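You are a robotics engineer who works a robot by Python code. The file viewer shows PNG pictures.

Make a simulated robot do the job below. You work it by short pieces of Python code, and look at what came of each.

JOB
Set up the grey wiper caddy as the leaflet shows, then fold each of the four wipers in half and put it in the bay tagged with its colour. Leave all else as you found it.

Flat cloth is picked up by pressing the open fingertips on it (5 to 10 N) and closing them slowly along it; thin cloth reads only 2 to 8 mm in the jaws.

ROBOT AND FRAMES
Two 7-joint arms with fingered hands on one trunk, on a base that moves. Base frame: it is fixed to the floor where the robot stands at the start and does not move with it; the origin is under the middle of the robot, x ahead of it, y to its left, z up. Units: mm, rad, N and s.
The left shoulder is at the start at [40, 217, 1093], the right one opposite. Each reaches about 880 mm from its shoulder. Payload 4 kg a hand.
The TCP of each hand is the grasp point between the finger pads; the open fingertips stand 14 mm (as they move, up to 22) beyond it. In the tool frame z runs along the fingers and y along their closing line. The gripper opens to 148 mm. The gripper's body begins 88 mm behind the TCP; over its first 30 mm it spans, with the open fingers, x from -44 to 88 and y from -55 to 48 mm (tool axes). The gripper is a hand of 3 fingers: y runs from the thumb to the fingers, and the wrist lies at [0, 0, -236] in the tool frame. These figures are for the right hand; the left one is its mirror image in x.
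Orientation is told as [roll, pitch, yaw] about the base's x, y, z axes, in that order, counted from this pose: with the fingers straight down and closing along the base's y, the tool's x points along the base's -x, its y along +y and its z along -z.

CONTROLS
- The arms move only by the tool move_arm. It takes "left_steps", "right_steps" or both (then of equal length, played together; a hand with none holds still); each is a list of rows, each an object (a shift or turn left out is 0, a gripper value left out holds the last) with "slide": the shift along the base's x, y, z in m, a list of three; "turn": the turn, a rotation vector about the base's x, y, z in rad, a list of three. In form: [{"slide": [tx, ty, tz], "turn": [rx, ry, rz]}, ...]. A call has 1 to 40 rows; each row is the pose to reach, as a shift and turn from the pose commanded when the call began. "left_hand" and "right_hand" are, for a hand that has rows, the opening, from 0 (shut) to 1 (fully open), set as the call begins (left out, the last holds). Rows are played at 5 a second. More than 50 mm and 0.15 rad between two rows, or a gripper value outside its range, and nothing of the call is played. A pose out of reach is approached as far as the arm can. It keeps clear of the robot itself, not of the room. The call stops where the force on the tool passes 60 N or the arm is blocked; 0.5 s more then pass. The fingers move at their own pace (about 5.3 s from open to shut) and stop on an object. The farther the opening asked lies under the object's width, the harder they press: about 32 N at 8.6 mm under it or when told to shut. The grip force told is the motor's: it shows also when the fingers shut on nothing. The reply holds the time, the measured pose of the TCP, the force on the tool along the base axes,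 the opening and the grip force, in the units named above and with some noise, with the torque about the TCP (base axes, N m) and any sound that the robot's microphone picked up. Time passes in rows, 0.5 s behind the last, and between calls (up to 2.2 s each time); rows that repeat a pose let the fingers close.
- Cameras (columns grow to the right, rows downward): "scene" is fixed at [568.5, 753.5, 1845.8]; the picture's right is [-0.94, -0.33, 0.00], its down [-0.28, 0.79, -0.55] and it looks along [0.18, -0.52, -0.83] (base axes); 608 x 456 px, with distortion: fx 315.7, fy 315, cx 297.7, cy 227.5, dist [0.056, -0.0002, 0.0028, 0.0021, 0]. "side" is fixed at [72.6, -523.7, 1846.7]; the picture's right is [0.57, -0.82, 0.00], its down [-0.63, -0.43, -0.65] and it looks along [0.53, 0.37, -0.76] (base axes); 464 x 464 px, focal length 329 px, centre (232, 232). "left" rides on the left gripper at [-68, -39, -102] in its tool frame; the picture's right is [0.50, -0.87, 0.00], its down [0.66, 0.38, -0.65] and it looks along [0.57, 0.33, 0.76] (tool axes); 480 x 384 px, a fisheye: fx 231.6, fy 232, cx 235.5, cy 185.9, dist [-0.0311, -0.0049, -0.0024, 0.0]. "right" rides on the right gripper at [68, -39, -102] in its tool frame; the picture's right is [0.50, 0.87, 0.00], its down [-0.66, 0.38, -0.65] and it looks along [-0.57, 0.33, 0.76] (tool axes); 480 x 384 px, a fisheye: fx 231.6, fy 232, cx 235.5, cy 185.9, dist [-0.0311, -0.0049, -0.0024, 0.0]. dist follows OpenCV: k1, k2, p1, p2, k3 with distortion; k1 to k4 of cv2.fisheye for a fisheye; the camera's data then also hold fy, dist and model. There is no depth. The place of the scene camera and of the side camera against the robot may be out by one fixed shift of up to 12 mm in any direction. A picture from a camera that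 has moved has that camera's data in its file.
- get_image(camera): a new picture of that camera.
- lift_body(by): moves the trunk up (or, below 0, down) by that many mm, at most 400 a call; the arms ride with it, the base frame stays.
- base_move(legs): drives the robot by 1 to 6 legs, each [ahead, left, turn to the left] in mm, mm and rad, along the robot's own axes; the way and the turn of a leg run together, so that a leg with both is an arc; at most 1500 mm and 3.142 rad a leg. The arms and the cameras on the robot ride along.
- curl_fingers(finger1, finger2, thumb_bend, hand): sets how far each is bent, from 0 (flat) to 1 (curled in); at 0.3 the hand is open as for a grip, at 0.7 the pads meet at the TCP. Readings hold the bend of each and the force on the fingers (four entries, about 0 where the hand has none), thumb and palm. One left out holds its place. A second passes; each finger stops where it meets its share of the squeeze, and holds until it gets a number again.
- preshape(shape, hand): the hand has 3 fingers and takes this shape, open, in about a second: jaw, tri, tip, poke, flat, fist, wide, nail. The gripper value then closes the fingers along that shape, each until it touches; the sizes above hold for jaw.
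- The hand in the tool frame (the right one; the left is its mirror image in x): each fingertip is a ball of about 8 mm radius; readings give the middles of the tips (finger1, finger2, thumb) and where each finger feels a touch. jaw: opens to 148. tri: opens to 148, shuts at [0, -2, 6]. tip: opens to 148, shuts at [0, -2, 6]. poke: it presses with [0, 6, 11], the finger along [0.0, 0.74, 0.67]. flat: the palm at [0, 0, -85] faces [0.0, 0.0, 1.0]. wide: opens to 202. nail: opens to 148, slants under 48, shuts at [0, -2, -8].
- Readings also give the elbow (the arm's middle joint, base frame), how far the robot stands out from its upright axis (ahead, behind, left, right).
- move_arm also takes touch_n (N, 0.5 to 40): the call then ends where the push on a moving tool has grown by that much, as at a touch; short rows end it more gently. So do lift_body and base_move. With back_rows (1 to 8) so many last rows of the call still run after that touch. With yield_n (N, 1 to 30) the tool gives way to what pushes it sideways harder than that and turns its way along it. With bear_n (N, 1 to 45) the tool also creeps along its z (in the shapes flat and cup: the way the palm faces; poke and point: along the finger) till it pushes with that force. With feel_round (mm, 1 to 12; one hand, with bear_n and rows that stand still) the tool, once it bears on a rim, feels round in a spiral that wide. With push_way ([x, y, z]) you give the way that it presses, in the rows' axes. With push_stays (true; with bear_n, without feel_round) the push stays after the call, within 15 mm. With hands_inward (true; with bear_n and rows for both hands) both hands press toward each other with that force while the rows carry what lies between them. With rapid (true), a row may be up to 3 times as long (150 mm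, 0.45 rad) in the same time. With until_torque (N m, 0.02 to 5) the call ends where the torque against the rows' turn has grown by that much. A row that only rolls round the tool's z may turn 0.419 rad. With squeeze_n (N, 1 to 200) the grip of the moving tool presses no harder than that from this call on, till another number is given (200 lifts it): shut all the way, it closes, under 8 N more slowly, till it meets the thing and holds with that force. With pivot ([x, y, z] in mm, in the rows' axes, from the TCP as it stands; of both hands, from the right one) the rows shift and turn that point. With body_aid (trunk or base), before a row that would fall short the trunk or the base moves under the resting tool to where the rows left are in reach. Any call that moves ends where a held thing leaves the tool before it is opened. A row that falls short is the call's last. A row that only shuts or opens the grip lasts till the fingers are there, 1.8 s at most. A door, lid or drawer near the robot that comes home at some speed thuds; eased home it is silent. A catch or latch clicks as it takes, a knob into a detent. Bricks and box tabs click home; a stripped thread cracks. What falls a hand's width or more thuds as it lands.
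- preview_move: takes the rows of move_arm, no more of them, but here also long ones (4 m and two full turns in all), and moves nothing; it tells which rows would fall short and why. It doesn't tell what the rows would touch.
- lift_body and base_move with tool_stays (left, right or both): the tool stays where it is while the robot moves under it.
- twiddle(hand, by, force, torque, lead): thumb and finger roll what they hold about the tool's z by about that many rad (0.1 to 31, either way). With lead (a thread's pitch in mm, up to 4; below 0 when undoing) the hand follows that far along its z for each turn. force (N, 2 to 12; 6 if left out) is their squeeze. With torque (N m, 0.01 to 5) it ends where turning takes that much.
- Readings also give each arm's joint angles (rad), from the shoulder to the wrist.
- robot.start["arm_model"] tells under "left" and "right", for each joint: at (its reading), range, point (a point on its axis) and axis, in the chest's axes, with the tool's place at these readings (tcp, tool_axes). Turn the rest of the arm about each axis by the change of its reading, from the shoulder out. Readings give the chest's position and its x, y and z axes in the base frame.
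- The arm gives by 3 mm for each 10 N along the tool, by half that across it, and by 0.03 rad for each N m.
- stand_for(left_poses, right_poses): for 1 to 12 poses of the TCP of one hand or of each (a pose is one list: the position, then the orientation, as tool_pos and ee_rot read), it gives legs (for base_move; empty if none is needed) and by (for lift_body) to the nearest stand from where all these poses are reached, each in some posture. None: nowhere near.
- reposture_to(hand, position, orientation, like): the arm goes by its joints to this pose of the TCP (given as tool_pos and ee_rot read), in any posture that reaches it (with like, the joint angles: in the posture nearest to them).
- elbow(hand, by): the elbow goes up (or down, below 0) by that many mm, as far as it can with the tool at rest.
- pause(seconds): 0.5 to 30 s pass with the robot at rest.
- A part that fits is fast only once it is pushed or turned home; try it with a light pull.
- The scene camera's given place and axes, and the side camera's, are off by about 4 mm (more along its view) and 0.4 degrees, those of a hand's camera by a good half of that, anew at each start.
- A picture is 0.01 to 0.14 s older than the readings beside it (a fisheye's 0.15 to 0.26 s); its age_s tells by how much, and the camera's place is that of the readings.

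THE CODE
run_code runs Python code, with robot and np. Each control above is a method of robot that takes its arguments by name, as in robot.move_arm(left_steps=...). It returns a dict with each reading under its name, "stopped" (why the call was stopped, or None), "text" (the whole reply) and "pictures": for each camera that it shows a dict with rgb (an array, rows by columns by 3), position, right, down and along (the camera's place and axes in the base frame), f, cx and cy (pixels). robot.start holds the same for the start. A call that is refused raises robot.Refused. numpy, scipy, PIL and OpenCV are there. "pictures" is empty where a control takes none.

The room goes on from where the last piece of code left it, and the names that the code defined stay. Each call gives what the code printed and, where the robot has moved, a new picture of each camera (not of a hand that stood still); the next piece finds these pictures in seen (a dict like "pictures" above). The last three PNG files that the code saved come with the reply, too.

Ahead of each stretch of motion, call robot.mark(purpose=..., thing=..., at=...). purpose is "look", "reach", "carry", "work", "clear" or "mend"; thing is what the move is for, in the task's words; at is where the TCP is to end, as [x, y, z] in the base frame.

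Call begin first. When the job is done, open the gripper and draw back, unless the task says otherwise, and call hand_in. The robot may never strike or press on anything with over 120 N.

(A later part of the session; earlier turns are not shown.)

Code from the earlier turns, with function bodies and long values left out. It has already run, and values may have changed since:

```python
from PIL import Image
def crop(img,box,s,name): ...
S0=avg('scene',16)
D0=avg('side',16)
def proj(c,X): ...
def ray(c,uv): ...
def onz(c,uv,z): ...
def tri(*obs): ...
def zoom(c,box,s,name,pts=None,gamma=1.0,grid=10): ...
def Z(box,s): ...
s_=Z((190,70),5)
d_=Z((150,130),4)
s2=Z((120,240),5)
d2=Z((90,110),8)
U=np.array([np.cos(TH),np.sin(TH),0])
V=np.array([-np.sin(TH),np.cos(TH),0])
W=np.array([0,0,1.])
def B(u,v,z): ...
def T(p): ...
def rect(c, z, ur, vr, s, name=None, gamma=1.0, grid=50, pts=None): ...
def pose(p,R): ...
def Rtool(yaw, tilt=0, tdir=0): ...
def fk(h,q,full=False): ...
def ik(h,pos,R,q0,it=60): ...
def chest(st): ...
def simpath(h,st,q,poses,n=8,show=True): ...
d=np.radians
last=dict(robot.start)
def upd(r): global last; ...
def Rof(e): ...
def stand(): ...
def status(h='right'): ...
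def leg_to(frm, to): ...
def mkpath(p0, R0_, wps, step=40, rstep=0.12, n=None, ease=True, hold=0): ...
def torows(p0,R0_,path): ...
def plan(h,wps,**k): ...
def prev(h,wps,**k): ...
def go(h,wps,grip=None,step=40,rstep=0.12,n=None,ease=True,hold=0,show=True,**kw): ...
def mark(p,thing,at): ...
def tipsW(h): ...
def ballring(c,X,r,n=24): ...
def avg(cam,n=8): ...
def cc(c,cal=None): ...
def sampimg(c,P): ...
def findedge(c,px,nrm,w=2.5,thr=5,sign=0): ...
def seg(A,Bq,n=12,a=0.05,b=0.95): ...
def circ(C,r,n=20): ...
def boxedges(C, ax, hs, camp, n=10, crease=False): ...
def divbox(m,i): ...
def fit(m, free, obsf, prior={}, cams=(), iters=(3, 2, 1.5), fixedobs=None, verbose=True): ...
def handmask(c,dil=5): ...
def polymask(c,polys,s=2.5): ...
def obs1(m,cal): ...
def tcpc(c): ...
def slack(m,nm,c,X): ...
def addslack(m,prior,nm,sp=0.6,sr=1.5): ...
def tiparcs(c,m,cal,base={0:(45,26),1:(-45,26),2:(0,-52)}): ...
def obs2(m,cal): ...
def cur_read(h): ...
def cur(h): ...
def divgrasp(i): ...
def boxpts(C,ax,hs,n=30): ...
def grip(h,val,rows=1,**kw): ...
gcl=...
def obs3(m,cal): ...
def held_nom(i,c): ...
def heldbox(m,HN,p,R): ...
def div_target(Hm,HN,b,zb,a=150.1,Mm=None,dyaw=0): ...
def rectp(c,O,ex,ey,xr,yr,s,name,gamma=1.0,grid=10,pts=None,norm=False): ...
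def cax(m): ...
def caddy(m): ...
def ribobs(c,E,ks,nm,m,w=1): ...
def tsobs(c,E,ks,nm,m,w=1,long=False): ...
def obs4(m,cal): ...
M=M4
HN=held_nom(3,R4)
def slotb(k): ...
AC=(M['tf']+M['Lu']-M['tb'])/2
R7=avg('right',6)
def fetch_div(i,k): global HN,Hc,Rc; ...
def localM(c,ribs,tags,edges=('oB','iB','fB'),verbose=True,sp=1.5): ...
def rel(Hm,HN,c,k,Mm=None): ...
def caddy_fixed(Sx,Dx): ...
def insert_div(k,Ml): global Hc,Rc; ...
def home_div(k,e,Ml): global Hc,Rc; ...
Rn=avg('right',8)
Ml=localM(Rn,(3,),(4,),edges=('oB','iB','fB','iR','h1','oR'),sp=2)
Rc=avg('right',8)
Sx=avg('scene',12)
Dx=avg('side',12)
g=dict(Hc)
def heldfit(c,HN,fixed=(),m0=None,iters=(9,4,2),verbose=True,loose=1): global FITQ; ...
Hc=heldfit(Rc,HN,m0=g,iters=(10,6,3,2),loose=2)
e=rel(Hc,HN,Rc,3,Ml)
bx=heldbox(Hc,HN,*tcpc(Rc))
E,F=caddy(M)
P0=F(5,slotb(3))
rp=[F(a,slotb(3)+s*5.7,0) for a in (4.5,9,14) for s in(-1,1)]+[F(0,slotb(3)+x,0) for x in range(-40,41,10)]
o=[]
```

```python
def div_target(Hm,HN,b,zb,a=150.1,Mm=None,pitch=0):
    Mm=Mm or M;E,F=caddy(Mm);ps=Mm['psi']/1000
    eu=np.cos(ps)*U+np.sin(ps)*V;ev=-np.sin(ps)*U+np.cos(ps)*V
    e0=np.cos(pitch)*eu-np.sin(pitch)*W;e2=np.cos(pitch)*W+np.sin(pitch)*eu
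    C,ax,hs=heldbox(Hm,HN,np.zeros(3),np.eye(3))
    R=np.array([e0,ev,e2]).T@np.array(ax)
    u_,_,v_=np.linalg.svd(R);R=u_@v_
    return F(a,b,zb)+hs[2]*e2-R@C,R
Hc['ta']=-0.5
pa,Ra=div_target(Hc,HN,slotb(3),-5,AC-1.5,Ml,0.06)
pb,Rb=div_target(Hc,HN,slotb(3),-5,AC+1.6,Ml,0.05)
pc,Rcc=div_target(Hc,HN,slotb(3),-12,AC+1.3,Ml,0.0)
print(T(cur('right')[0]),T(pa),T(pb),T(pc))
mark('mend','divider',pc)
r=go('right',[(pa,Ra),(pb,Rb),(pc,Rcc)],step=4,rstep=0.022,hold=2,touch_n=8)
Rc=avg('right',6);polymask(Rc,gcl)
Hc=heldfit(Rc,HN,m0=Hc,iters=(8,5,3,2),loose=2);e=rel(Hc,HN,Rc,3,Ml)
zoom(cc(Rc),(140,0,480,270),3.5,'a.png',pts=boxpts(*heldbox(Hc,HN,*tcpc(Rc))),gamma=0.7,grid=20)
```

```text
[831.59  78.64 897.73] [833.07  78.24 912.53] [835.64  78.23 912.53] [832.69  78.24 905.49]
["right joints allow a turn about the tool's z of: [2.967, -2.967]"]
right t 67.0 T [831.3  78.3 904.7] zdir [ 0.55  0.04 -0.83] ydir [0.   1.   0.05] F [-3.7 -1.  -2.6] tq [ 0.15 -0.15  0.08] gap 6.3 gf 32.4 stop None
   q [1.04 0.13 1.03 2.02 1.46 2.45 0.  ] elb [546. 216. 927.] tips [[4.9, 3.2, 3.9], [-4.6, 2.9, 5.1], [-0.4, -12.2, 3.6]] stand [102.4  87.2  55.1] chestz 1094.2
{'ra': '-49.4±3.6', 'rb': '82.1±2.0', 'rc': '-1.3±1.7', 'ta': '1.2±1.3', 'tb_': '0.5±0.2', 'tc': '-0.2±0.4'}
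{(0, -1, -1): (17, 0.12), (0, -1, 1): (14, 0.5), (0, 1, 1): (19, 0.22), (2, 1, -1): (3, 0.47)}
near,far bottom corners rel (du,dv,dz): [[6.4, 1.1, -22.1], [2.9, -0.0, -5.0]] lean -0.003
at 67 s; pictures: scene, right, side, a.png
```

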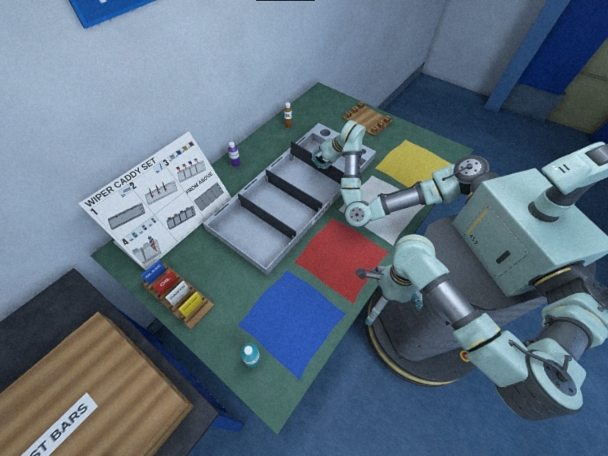

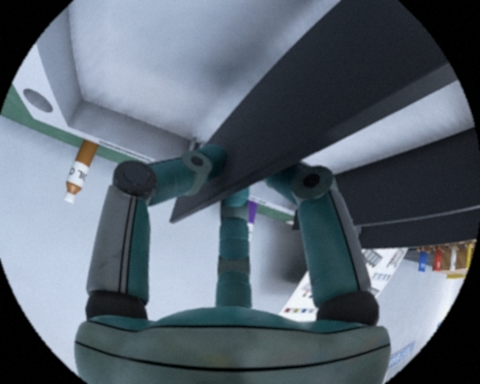

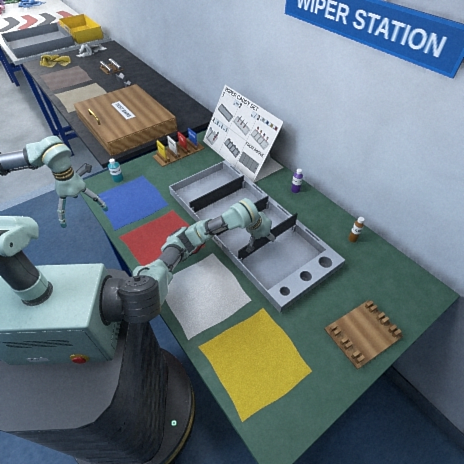

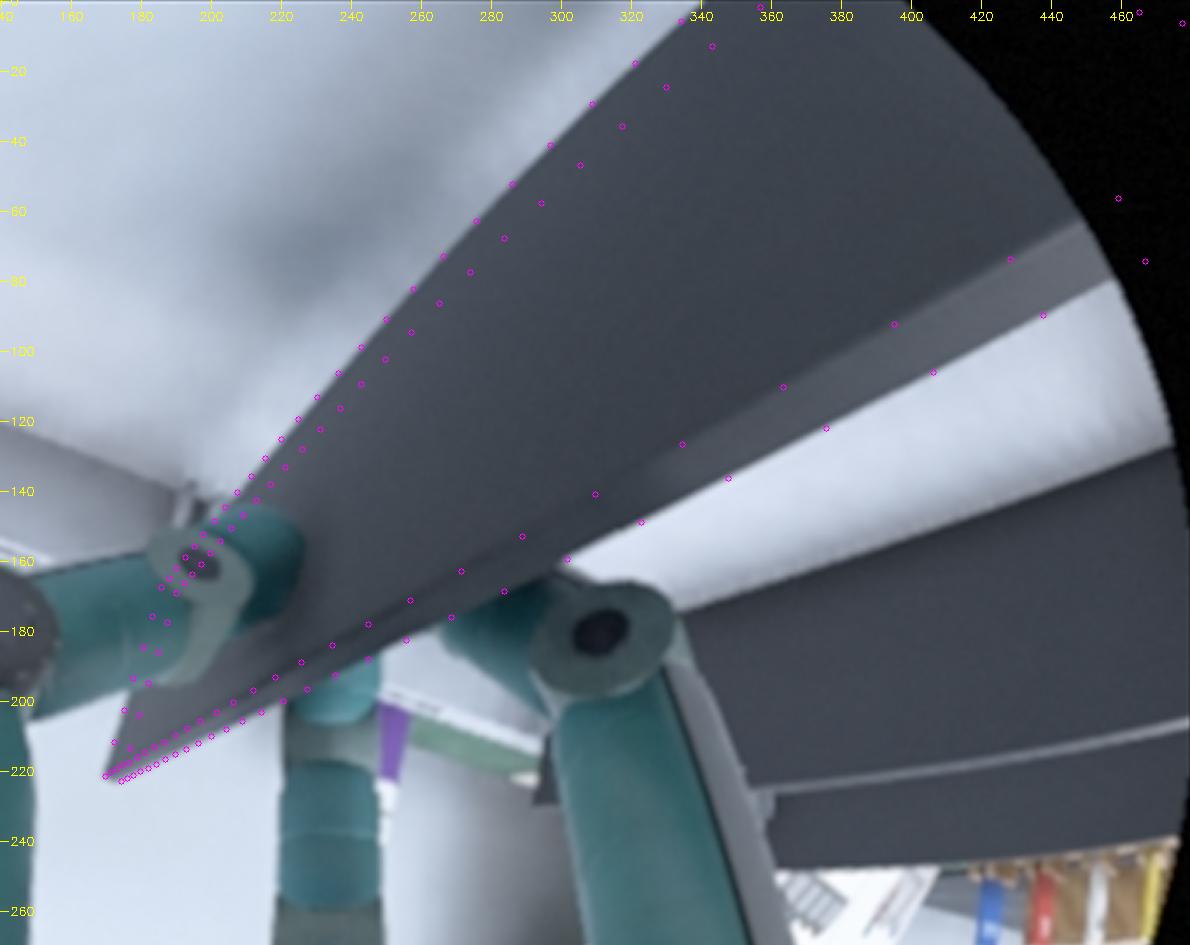

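```python
pc,Rcc=div_target(Hc,HN,slotb(3),-27,AC+2.7,Ml,0.0)
pb,Rb=div_target(Hc,HN,slotb(3),-19,AC+3.0,Ml,-0.02)
off=-1.3*U+(-0.7)*W
print(T(cur('right')[0]),T(pb),T(pc))
mark('mend','divider',pc)
r=go('right',[(pb+off,Rb),(pc+off,Rcc)],step=4,rstep=0.02,hold=2,touch_n=8)
Rc=avg('right',6);polymask(Rc,gcl)
Hc=heldfit(Rc,HN,m0=Hc,iters=(8,5,3,2),loose=2);e=rel(Hc,HN,Rc,3,Ml)
zoom(cc(Rc),(140,0,480,270),3.5,'a.png',pts=boxpts(*heldbox(Hc,HN,*tcpc(Rc))),gamma=0.7,grid=20)
```

```text
[831.29  78.33 904.68] [831.78  77.92 899.44] [832.56  77.92 891.53]
["right joints allow a turn about the tool's z of: [3.142, -2.967]"]
right t 68.8 T [832.6  77.6 890.1] zdir [ 0.5   0.04 -0.86] ydir [0.   1.   0.05] F [-2.3 -0.3 -2.3] tq [ 0.06 -0.17  0.04] gap 6.3 gf 32.3 stop None
   q [ 1.04  0.14  1.06  1.97  1.44  2.45 -0.  ] elb [548. 214. 928.] tips [[4.7, 4.1, 4.5], [-4.6, 2.9, 5.1], [-0.4, -12.2, 3.6]] stand [102.4  87.2  55.1] chestz 1094.2
{'ra': '-45.5±3.4', 'rb': '51.1±2.2', 'rc': '-4.0±1.7', 'ta': '1.1±1.3', 'tb_': '0.3±0.2', 'tc': '0.0±0.4'}
{(0, -1, -1): (16, 0.11), (0, -1, 1): (16, 0.36), (0, 1, 1): (19, 0.4), (2, 1, -1): (4, 0.23)}
near,far bottom corners rel (du,dv,dz): [[5.8, 0.4, -32.8], [2.7, -0.9, -23.4]] lean -0.005
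at 69 s; pictures: scene, right, side, a.png
```

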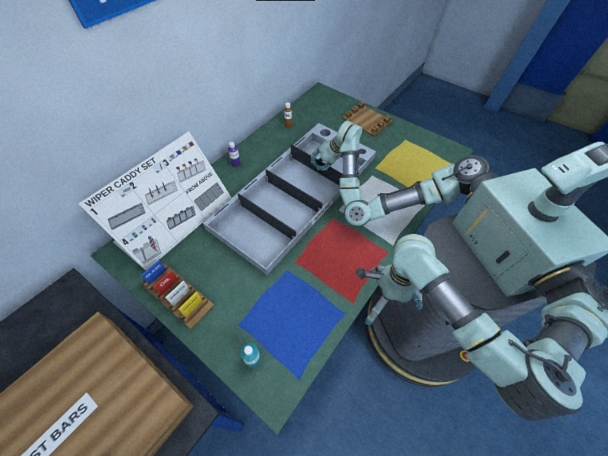

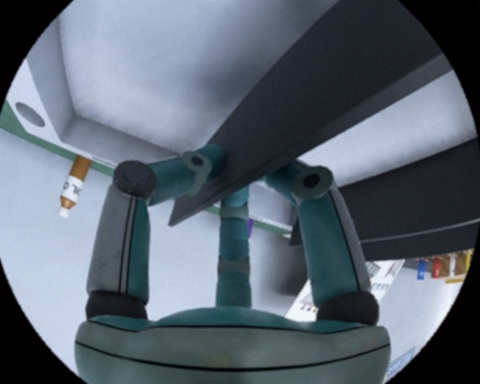

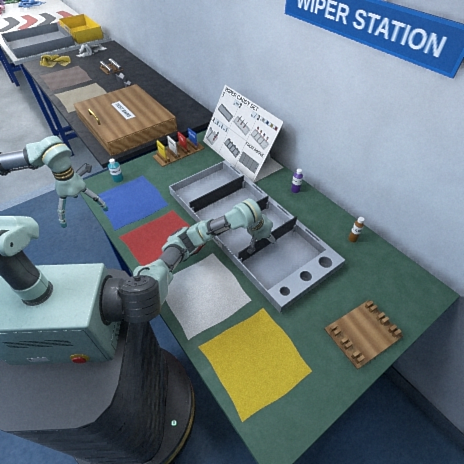

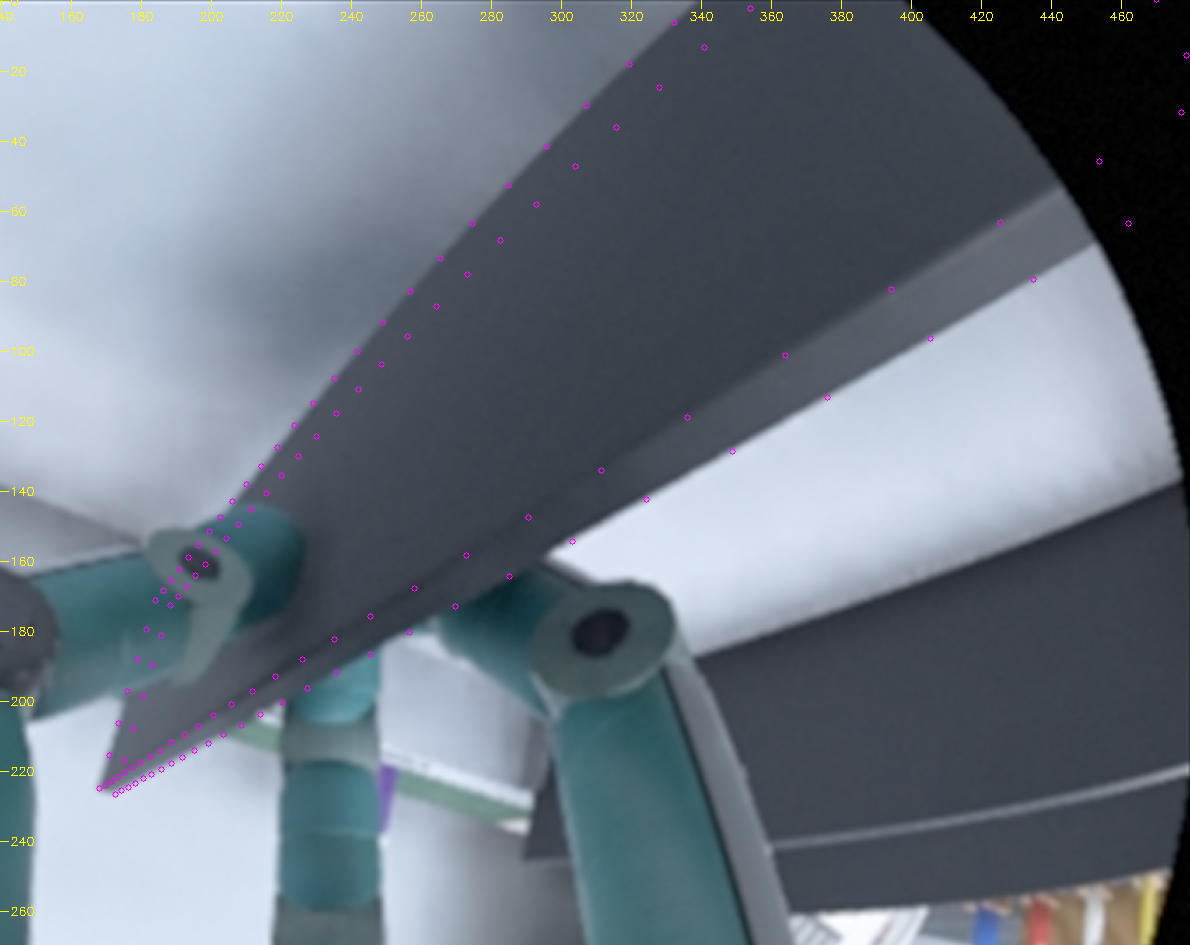

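```python
p,R=cur('right');dz=41.2+e[:,2].mean()
mark('work','divider',p-dz*W)
r=go('right',[(p-(dz+10)*W-1.0*U,R)],step=4,touch_n=14)
Rc=avg('right',6);polymask(Rc,gcl);g=dict(Hc);g['rb']=82
Hc=heldfit(Rc,HN,m0=g,iters=(8,5,3,2),loose=2);e=rel(Hc,HN,Rc,3,Ml)
zoom(cc(Rc),(140,0,480,270),3.5,'a.png',pts=boxpts(*heldbox(Hc,HN,*tcpc(Rc))),gamma=0.7,grid=20)
```

```text
["right joints allow a turn about the tool's z of: [2.967, -2.967]", "stopped in row 8 (right hand): the force on the tool changed by as much as was asked; the commanded pose now lies on the row's line, as far along as the tool got"]
right t 71.0 T [832.2  77.9 877.6] zdir [ 0.51  0.04 -0.86] ydir [0.   1.   0.05] F [-0.  -0.9  1.5] tq [ 0.15 -0.16  0.11] gap 6.3 gf 32.2 stop stopped in row 8 (right hand): the force on the tool changed by as much as was asked; the commanded pose now lies on the row's line, as far along as the tool got
   q [0.99 0.13 1.06 1.98 1.49 2.44 0.04] elb [542. 208. 912.] tips [[4.8, 3.9, 4.0], [-4.1, 3.2, 6.3], [-0.4, -12.2, 3.6]] stand [102.4  87.2  55.1] chestz 1094.1
{'ra': '-54.8±3.6', 'rb': '88.4±2.0', 'rc': '-8.4±1.7', 'ta': '0.9±1.3', 'tb_': '0.5±0.2', 'tc': '0.3±0.3'}
{(0, -1, -1): (17, 0.3), (0, -1, 1): (16, 0.45), (0, 1, 1): (19, 0.25), (2, 1, -1): (3, 0.21)}
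near,far bottom corners rel (du,dv,dz): [[3.7, 0.7, -41.2], [0.8, -1.2, -39.8]] lean 0.005
at 71 s; pictures: scene, right, side, a.png
```

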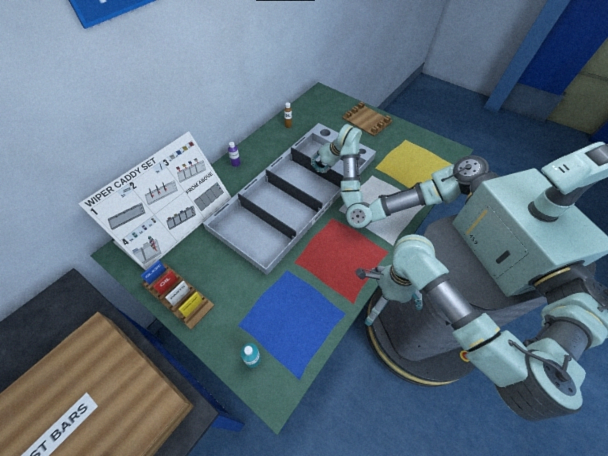

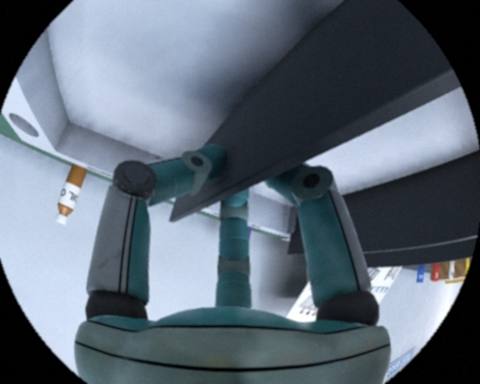

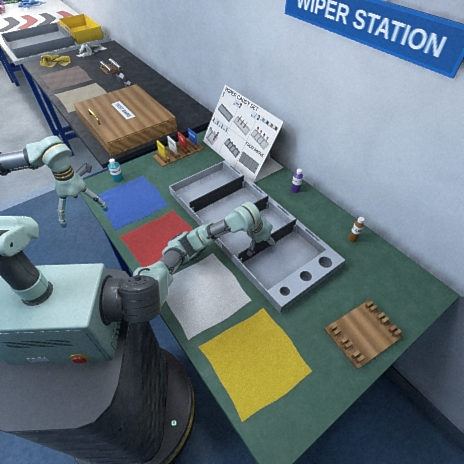

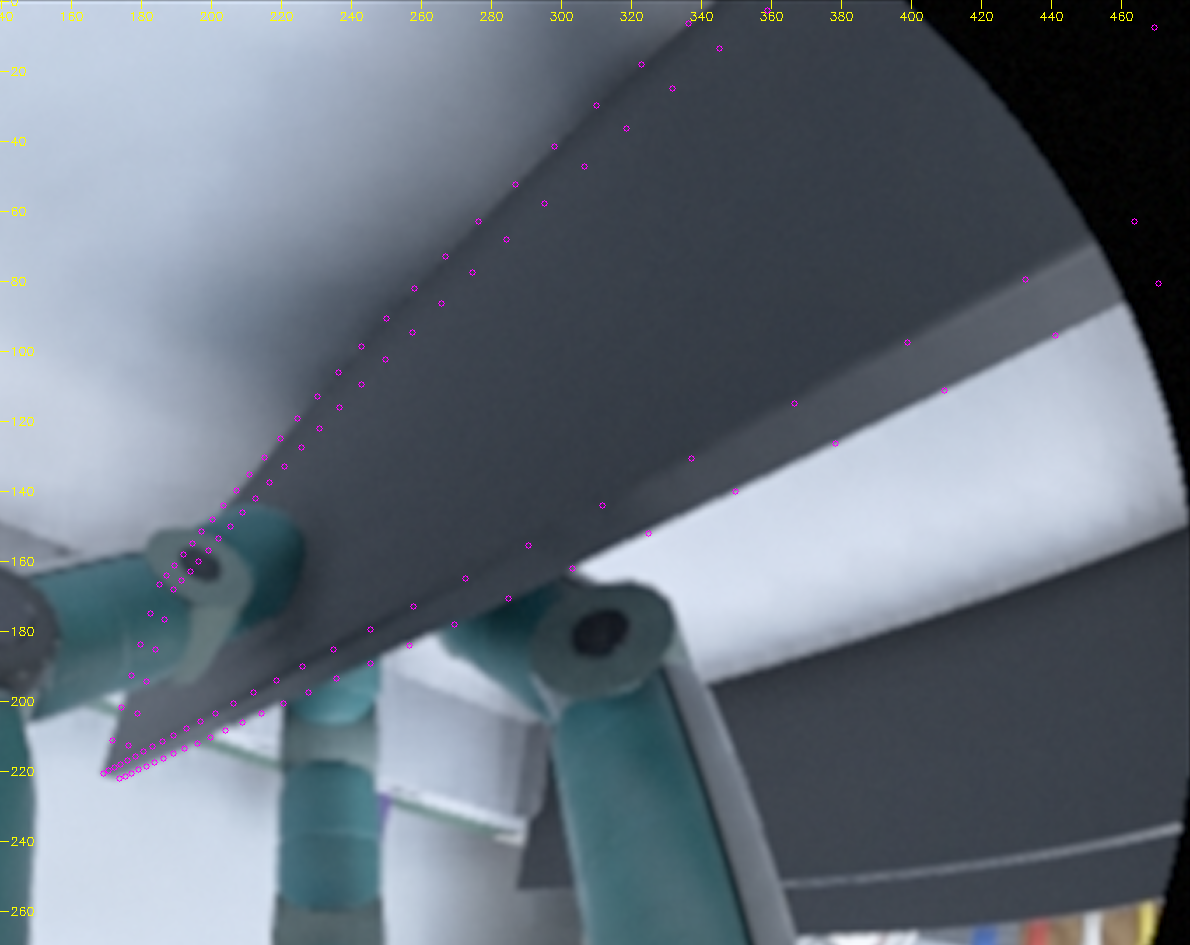

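```python
Sc=cc(S0);Dc=cc(D0)
for k,(a,b) in {'teal top':((641,550),(176,401)),'Ytag L':((294,347),(540,242)),'Ytag R':((385,259),(600,295)),'Wtag L':((228,287),(622,208)),'Wtag R':((318,204),(686,256)),
'Rtag L':((165,232),(706,175)),'Rtag R':((254,151),(770,222)),'Btag L':((105,180),(788,144)),'Btag R':((196,102),(852,188)),'rack FL':((355,446),(500,373)),'rack FR':((472,323),(581,453))}.items():
    X,e=tri((Sc,s2(*a)),(Dc,d2(*b)));print(k,T(X),e)
s7=Z((70,120),7);d6=lambda X,Y:(140+X/6-0.5,70+Y/6-0.5)
for k,(a,b) in {'leaf TL':((57,583),(513,88)),'leaf TR':((833,78),(858,309))}.items():
    X,e=tri((Sc,s7(*a)),(Dc,d6(*b)));print(k,T(X),e)
print('leaf BL',T(onz(Dc,d6(378,424),821)),'leaf BR',T(onz(Dc,d6(684,672),821)))
for k,(a,b) in {'purple top':((208,367),(598,161)),'brown top':((490,167),(845,355)),'wBL':((744,702),(251,492)),'wFL':((1018,878),(15,620))}.items():
    X,e=tri((Sc,s_(*a)),(Dc,d_(*b)));print(k,T(X),e)
_=rect(Sc,0,(-700,700),(-900,1700),0.45,'a.png',grid=200)
_=rect(Dc,0,(-700,700),(-900,1700),0.45,'b.png',grid=200)
zoom(cc(R7),(350,160,480,280),8,'c.png')
```

```text
teal top [544.56 810.32 929.  ] [array([ 0., -0.]), array([-0., -0.])]
Ytag L [792.42 849.03 910.6 ] [array([ 0., -0.]), array([-0., -0.])]
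Ytag R [792.88 778.58 910.7 ] [array([-0.3, -0.3]), array([-0.2,  0.2])]
Wtag L [850.66 848.49 912.6 ] [array([0.3, 0.3]), array([ 0.1, -0.2])]
Wtag R [852.84 779.23 912.7 ] [array([-0.3, -0.3]), array([-0.2,  0.2])]
Rtag L [910.59 848.61 912.2 ] [array([0.2, 0.2]), array([ 0.1, -0.1])]
Rtag R [912.98 779.32 912.6 ] [array([-0.2, -0.2]), array([-0.2,  0.1])]
Btag L [970.55 848.64 910.9 ] [array([0.1, 0. ]), array([-0., -0.])]
Btag R [971.67 778.72 912.8 ] [array([-0.4, -0.5]), array([-0.3,  0.3])]
rack FL [755.9  863.76 822.2 ] [array([0.3, 0.2]), array([ 0.1, -0.2])]
rack FR [756.82 763.42 821.4 ] [array([0.2, 0.1]), array([ 0.1, -0.1])]
leaf TL [1186.67  819.57 1083.6 ] [array([0.3, 0.3]), array([ 0.1, -0.2])]
leaf TR [1179.21  401.33 1086.8 ] [array([0.1, 0.1]), array([ 0. , -0.1])]
leaf BL [1036.8   825.81  821.  ] leaf BR [1040.85  405.13  821.  ]
purple top [1155.55  246.24  937.5 ] [array([0.1, 0.1]), array([ 0. , -0.1])]
brown top [1131.12 -100.4   945.9 ] [array([0.2, 0.2]), array([ 0.2, -0.3])]
wBL [647.43 181.75 822.2 ] [array([-0.1, -0.1]), array([-0.1,  0.1])]
wFL [396.29 193.16 821.2 ] [array([-0.3, -0.2]), array([-0.3,  0.2])]
at 71 s; pictures: a.png, b.png, c.png
```

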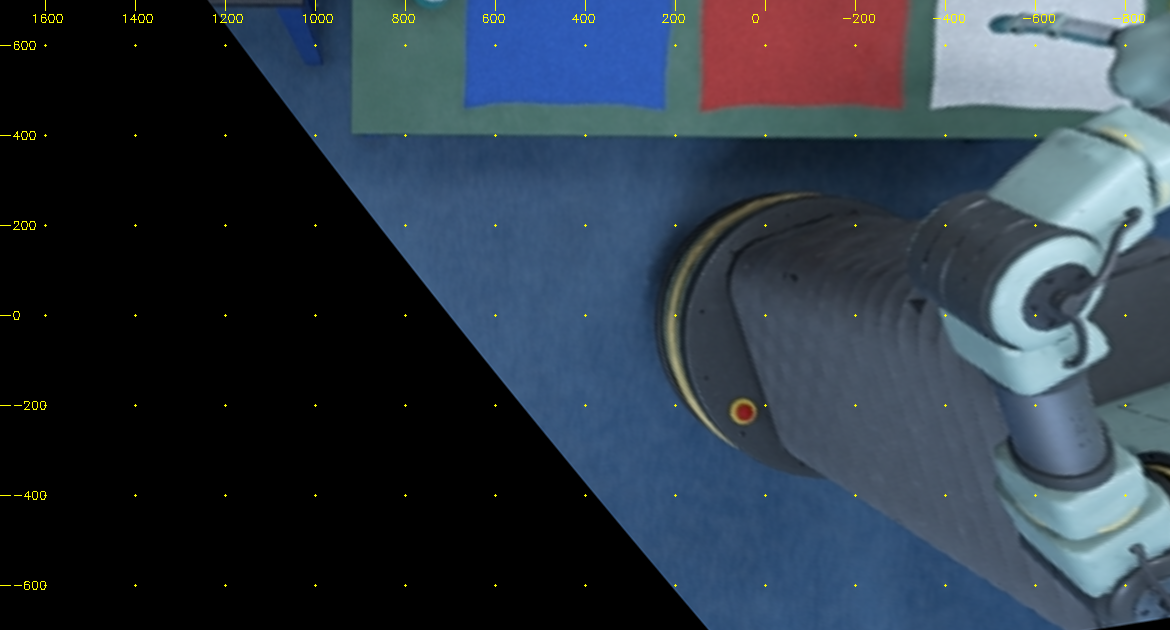

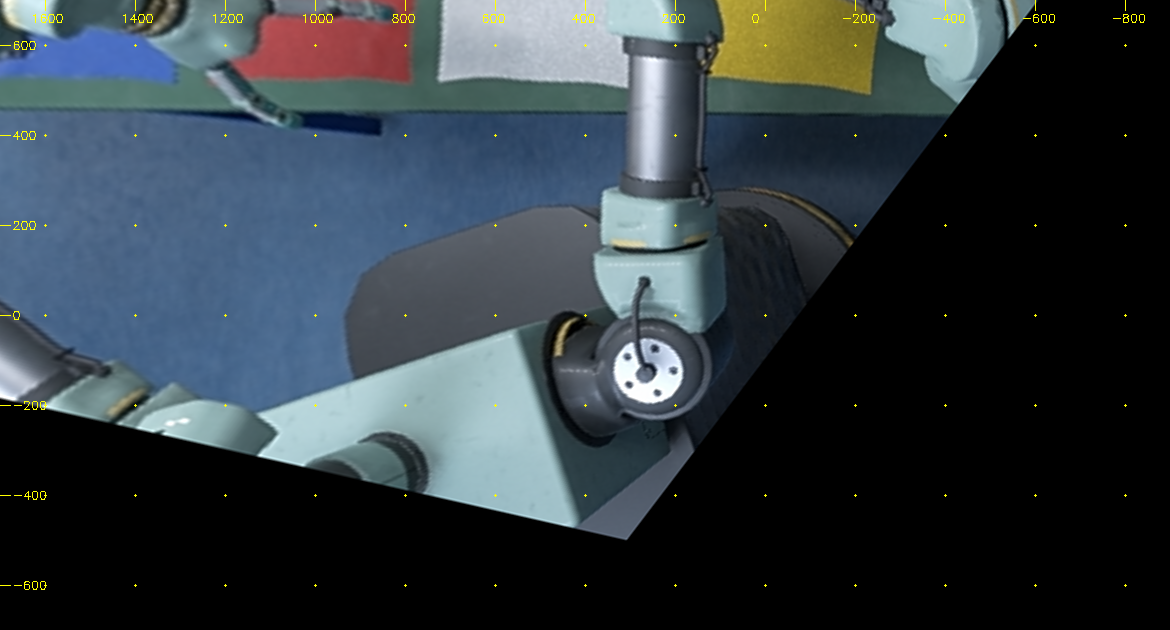

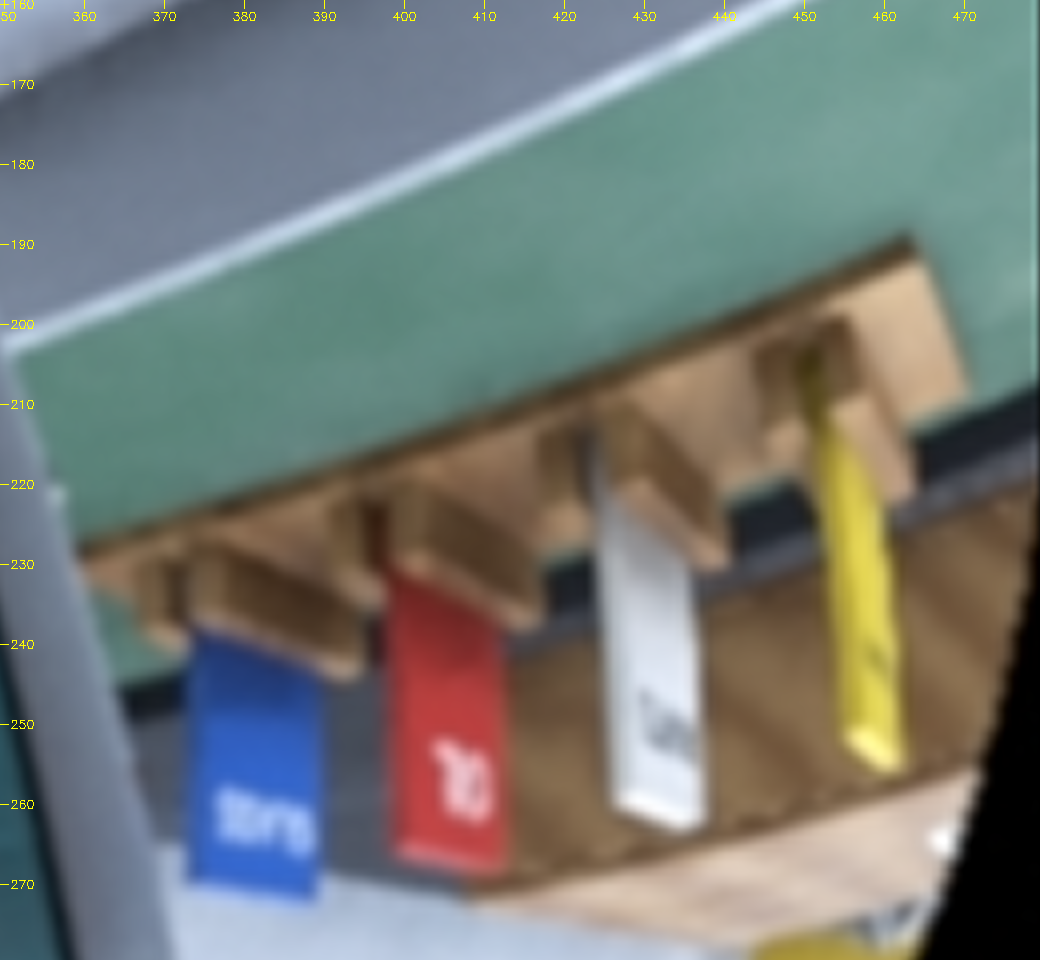

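```python
p,R=cur('right')
mark('clear','divider',p+50*W)
r=grip('right',30/148)
p,R=cur('right');st=stand()
def ride(pT,yaw,frm,to):
    # pose to take now (at stand frm) so that after driving to stand 'to' the TCP is at pT (bench) with that yaw
    a=np.radians(frm[2]-to[2]);Rz=np.array([[np.cos(a),-np.sin(a)],[np.sin(a),np.cos(a)]])
    q=np.array(frm[:2])+Rz@(np.array(pT[:2])-np.array(to[:2]));return B(q[0],q[1],pT[2]),yaw+a
A=(170,410,90)
pn,yn=ride((792,814,970),d(-90),st,A);print(T(pn),np.degrees(yn))
Rn_=Rtool(yn)
r=prev('right',[(p+45*W,R),(pn,Rn_)])
```

```text
right t 73.6 T [832.7  77.7 877.6] zdir [ 0.51  0.04 -0.86] ydir [0.   1.   0.05] F [-0.5 -1.1 -2.5] tq [ 0.18 -0.26  0.11] gap 30.0 gf 0.0 stop None
   q [1.   0.14 1.06 1.97 1.49 2.44 0.04] elb [543. 208. 913.] tips [[20.6, 11.2, 5.7], [-20.5, 11.7, 5.8], [-0.6, -23.5, 6.1]] stand [102.4  87.2  55.1] chestz 1094.2
   ff [0.0, 0.1, 0.0, 0.1, 0.0, 0.0] bend [0.62, 0.61, 0.62]
[843.68  62.25 970.  ] -124.9307011116273
31 every row is in reach
right fingertips at the last pose, as now bent (base frame): [[842.0, -204.0, 963.0], [809.0, -230.0, 963.0], [805.0, -190.0, 963.0]]
at 74 s; pictures: scene, right, side
```

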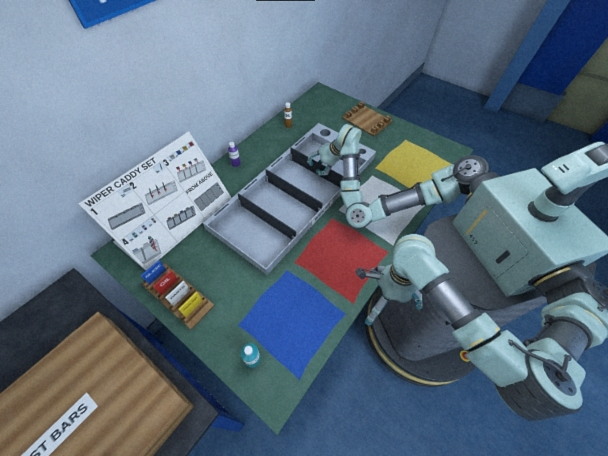

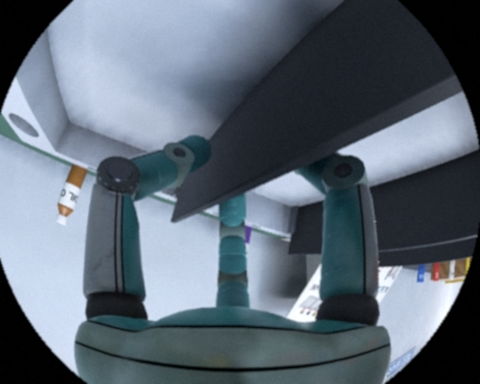

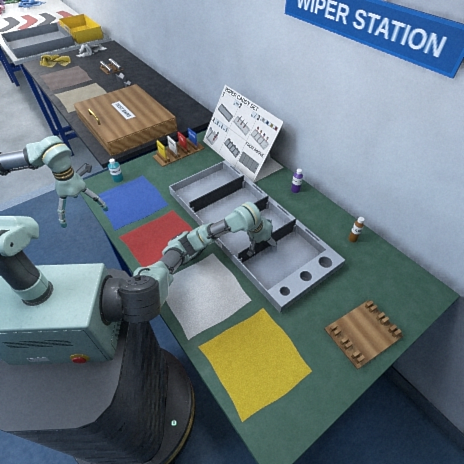

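```python
mark('reach','yellow tag',B(792,814,905))
r=go('right',[(p+45*W,R),(pn,Rn_)],step=30,rstep=0.142)
q=np.array(last['right_joint angles'])
Ry=Rtool(d(-90))
q2=simpath('right',(170,410,90,1094),q,[('y',B(792,814,905),Ry),('up',B(792,814,990),Ry),('hover2',B(993,325,955),Ry),('in',B(993,325,903),Ry),('w',B(852,814,905),Ry)])
```

```text
["right joints allow a turn about the tool's z of: [1.047, -6.283]"]
right t 80.4 T [843.9  63.1 969. ] zdir [-0.  0. -1.] ydir [ 0.82 -0.57 -0.  ] F [-0.3  0.1  0.3] tq [-0.03 -0.05  0.  ] gap 29.6 gf 0.1 stop None
   q [1.59 0.32 1.2  1.31 0.67 2.5  2.11] elb [ 615.  193. 1114.] tips [[20.3, 11.2, 6.2], [-19.6, 11.5, 5.5], [-0.6, -23.5, 6.1]] stand [102.4  87.2  55.1] chestz 1094.8
y err 0/0 [1.4  0.33 1.2  1.3  0.86 2.51 2.18] sw 551 elbow [ 530.  779. 1050.]
up err 0/0 [1.63 0.34 1.18 1.22 0.64 2.52 2.16] sw 564 elbow [ 533.  779. 1128.]
hover2 err 0/0 [1.93 1.49 0.76 0.68 1.01 2.38 1.68] sw 627 elbow [ 751.  444. 1119.]
in err 0/0 [1.97 1.43 1.12 0.75 0.9  2.02 1.84] sw 621 elbow [ 751.  462. 1117.]
w err 0/0 [1.68 0.48 1.56 0.98 0.83 1.95 2.62] sw 597 elbow [ 579.  754. 1130.]
at 80 s; pictures: scene, right, side
```

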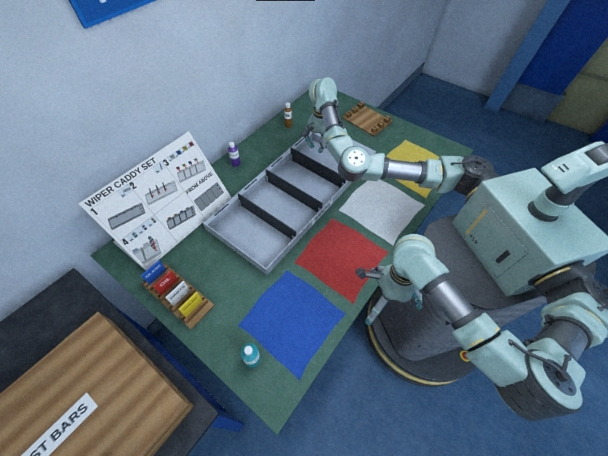

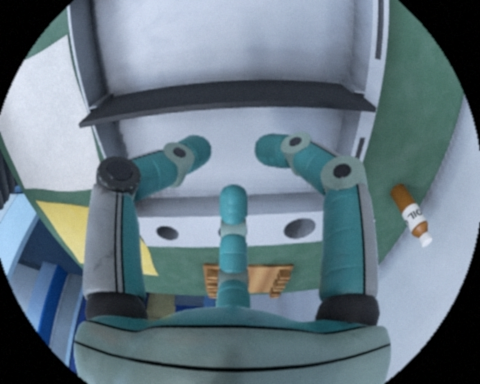

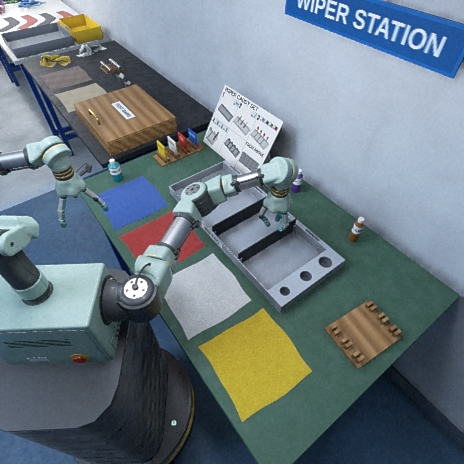

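```python
st=stand();l1=leg_to(st,(135,260,90));l2=leg_to((135,260,90),A);print(l1,l2)
mark('reach','yellow tag',B(792,814,905))
r=upd(robot.base_move(legs=[l1,l2]));status('right');print(r['stopped'],last['stands out'])
r=upd(robot.pause(seconds=0.5))
Rt0=avg('right',8);Sx=avg('scene',8);Dx=avg('side',8)
zoom(Rt0,(0,0,480,384),2.5,'a.png',grid=40)
_=rect(cc(Rt0),912,(740,1020),(720,900),4,'b.png',grid=20)
```

```text
[177.36156749457024, 21.11056038968565, 0.60965574442794] [150.0, -34.99999999999999, 0.0]
right t 84.4 T [791.8 811.3 969.8] zdir [-0.  0. -1.] ydir [ 1.  0. -0.] F [-0.2 -0.2 -0.1] tq [ 0.02 -0.03  0.  ] gap 29.6 gf 0.1 stop None
   q [1.59 0.32 1.2  1.31 0.67 2.5  2.11] elb [ 528.  788. 1114.] tips [[20.3, 11.2, 6.2], [-19.6, 11.5, 5.5], [-0.6, -23.5, 6.1]] stand [167.3 408.7  90.2] chestz 1094.7
None [540.0, 280.0, 380.0, 680.0]
at 85 s; pictures: scene, right, left, side, a.png, b.png
```

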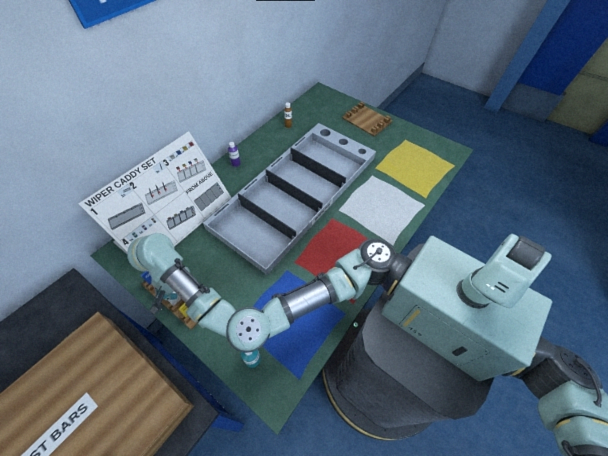

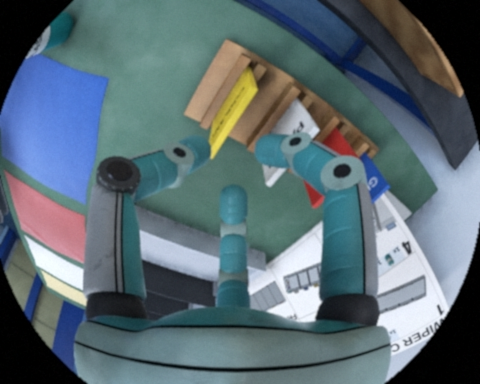

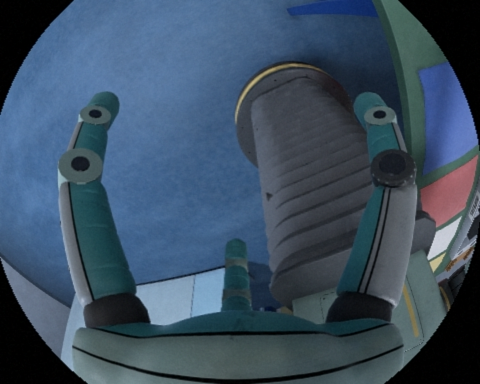

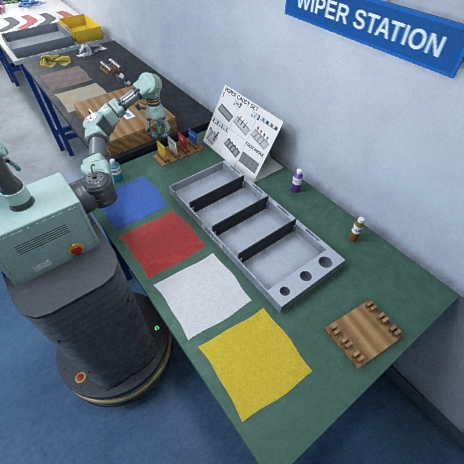

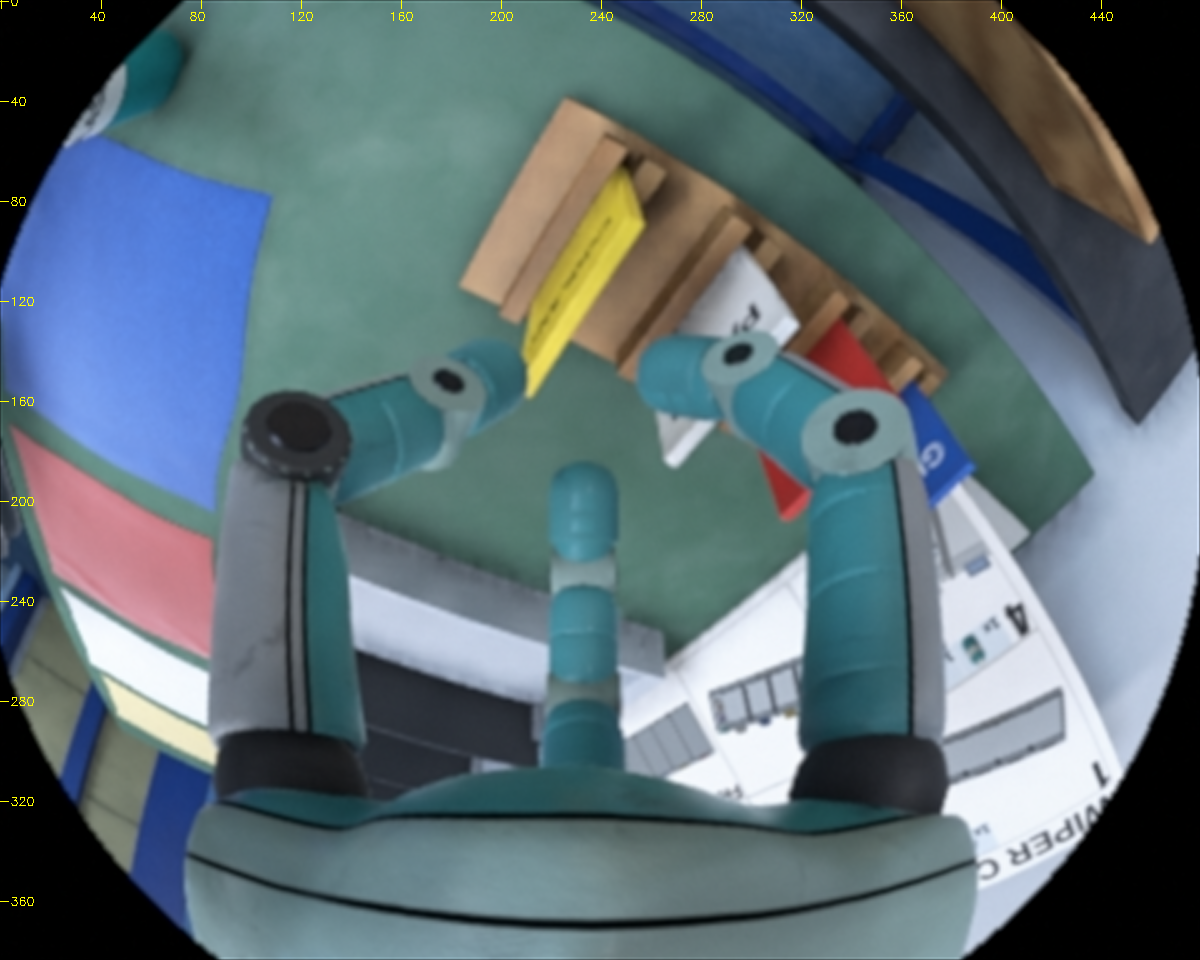

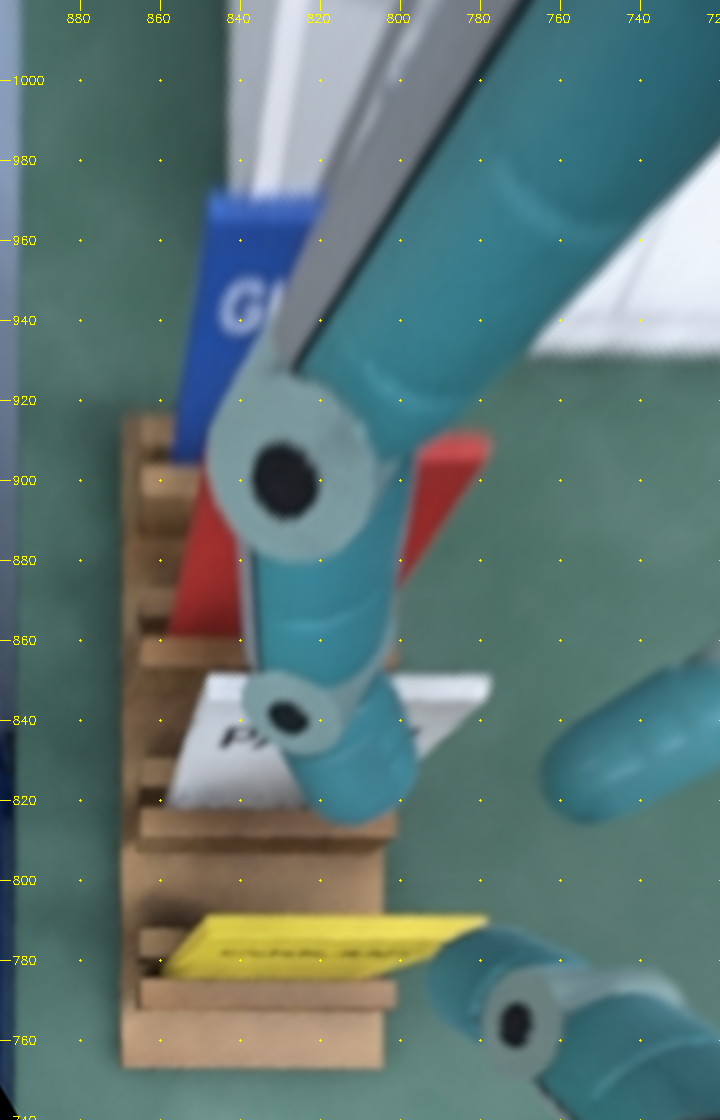

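```python
TAGS={'yellow':788.3,'white':848.4,'red':908.4,'blue':968.4};TV=812.7;TZ=912.;TH_=85.;TW=70.;TT=6.
def tagbox(nm): return B(TAGS[nm],TV,TZ-TH_/2),[-V,U,W],[TW/2,TT/2,TH_/2]
def taggrasp(nm): return B(TAGS[nm]+3.6,TV,TZ-14+5.5),Ry
pg,Rg=taggrasp('yellow');mark('reach','yellow tag',pg)
r=go('right',[(pg+25*W,Rg),(pg,Rg)],step=22)
r=grip('right',0)
Rg1=avg('right',6)
zoom(cc(Rg1),(120,0,420,260),4,'a.png',pts=sum([boxpts(*tagbox(n),n=12) for n in TAGS],[]),grid=20)
```

```text
["right joints allow a turn about the tool's z of: [1.047, -6.283]"]
right t 86.4 T [791.6 812.8 903.6] zdir [-0.  0. -1.] ydir [ 1.  0. -0.] F [ 0.1 -0.2  0. ] tq [0.03 0.01 0.02] gap 29.6 gf 0.1 stop None
   q [1.45 0.3  1.26 1.36 0.85 2.41 2.17] elb [ 524.  789. 1063.] tips [[20.3, 11.2, 6.2], [-19.6, 11.5, 5.5], [-0.6, -23.5, 6.1]] stand [167.3 408.7  90.2] chestz 1093.6
right t 88.3 T [791.9 812.6 903.4] zdir [-0.  0. -1.] ydir [ 1.  0. -0.] F [-0.2 -0.4  0.2] tq [ 0.06 -0.03  0.03] gap 5.9 gf 32.1 stop None
   q [1.45 0.3  1.26 1.36 0.85 2.41 2.17] elb [ 524.  789. 1063.] tips [[3.7, 4.4, 4.2], [-6.2, 4.8, 4.3], [0.5, -10.2, 5.4]] stand [167.3 408.7  90.2] chestz 1093.6
   ff [0.1, 0.0, 0.0, 0.0, 30.2, 0.1] bend [0.71, 0.71, 0.67]
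at 88 s; pictures: scene, right, side, a.png
```

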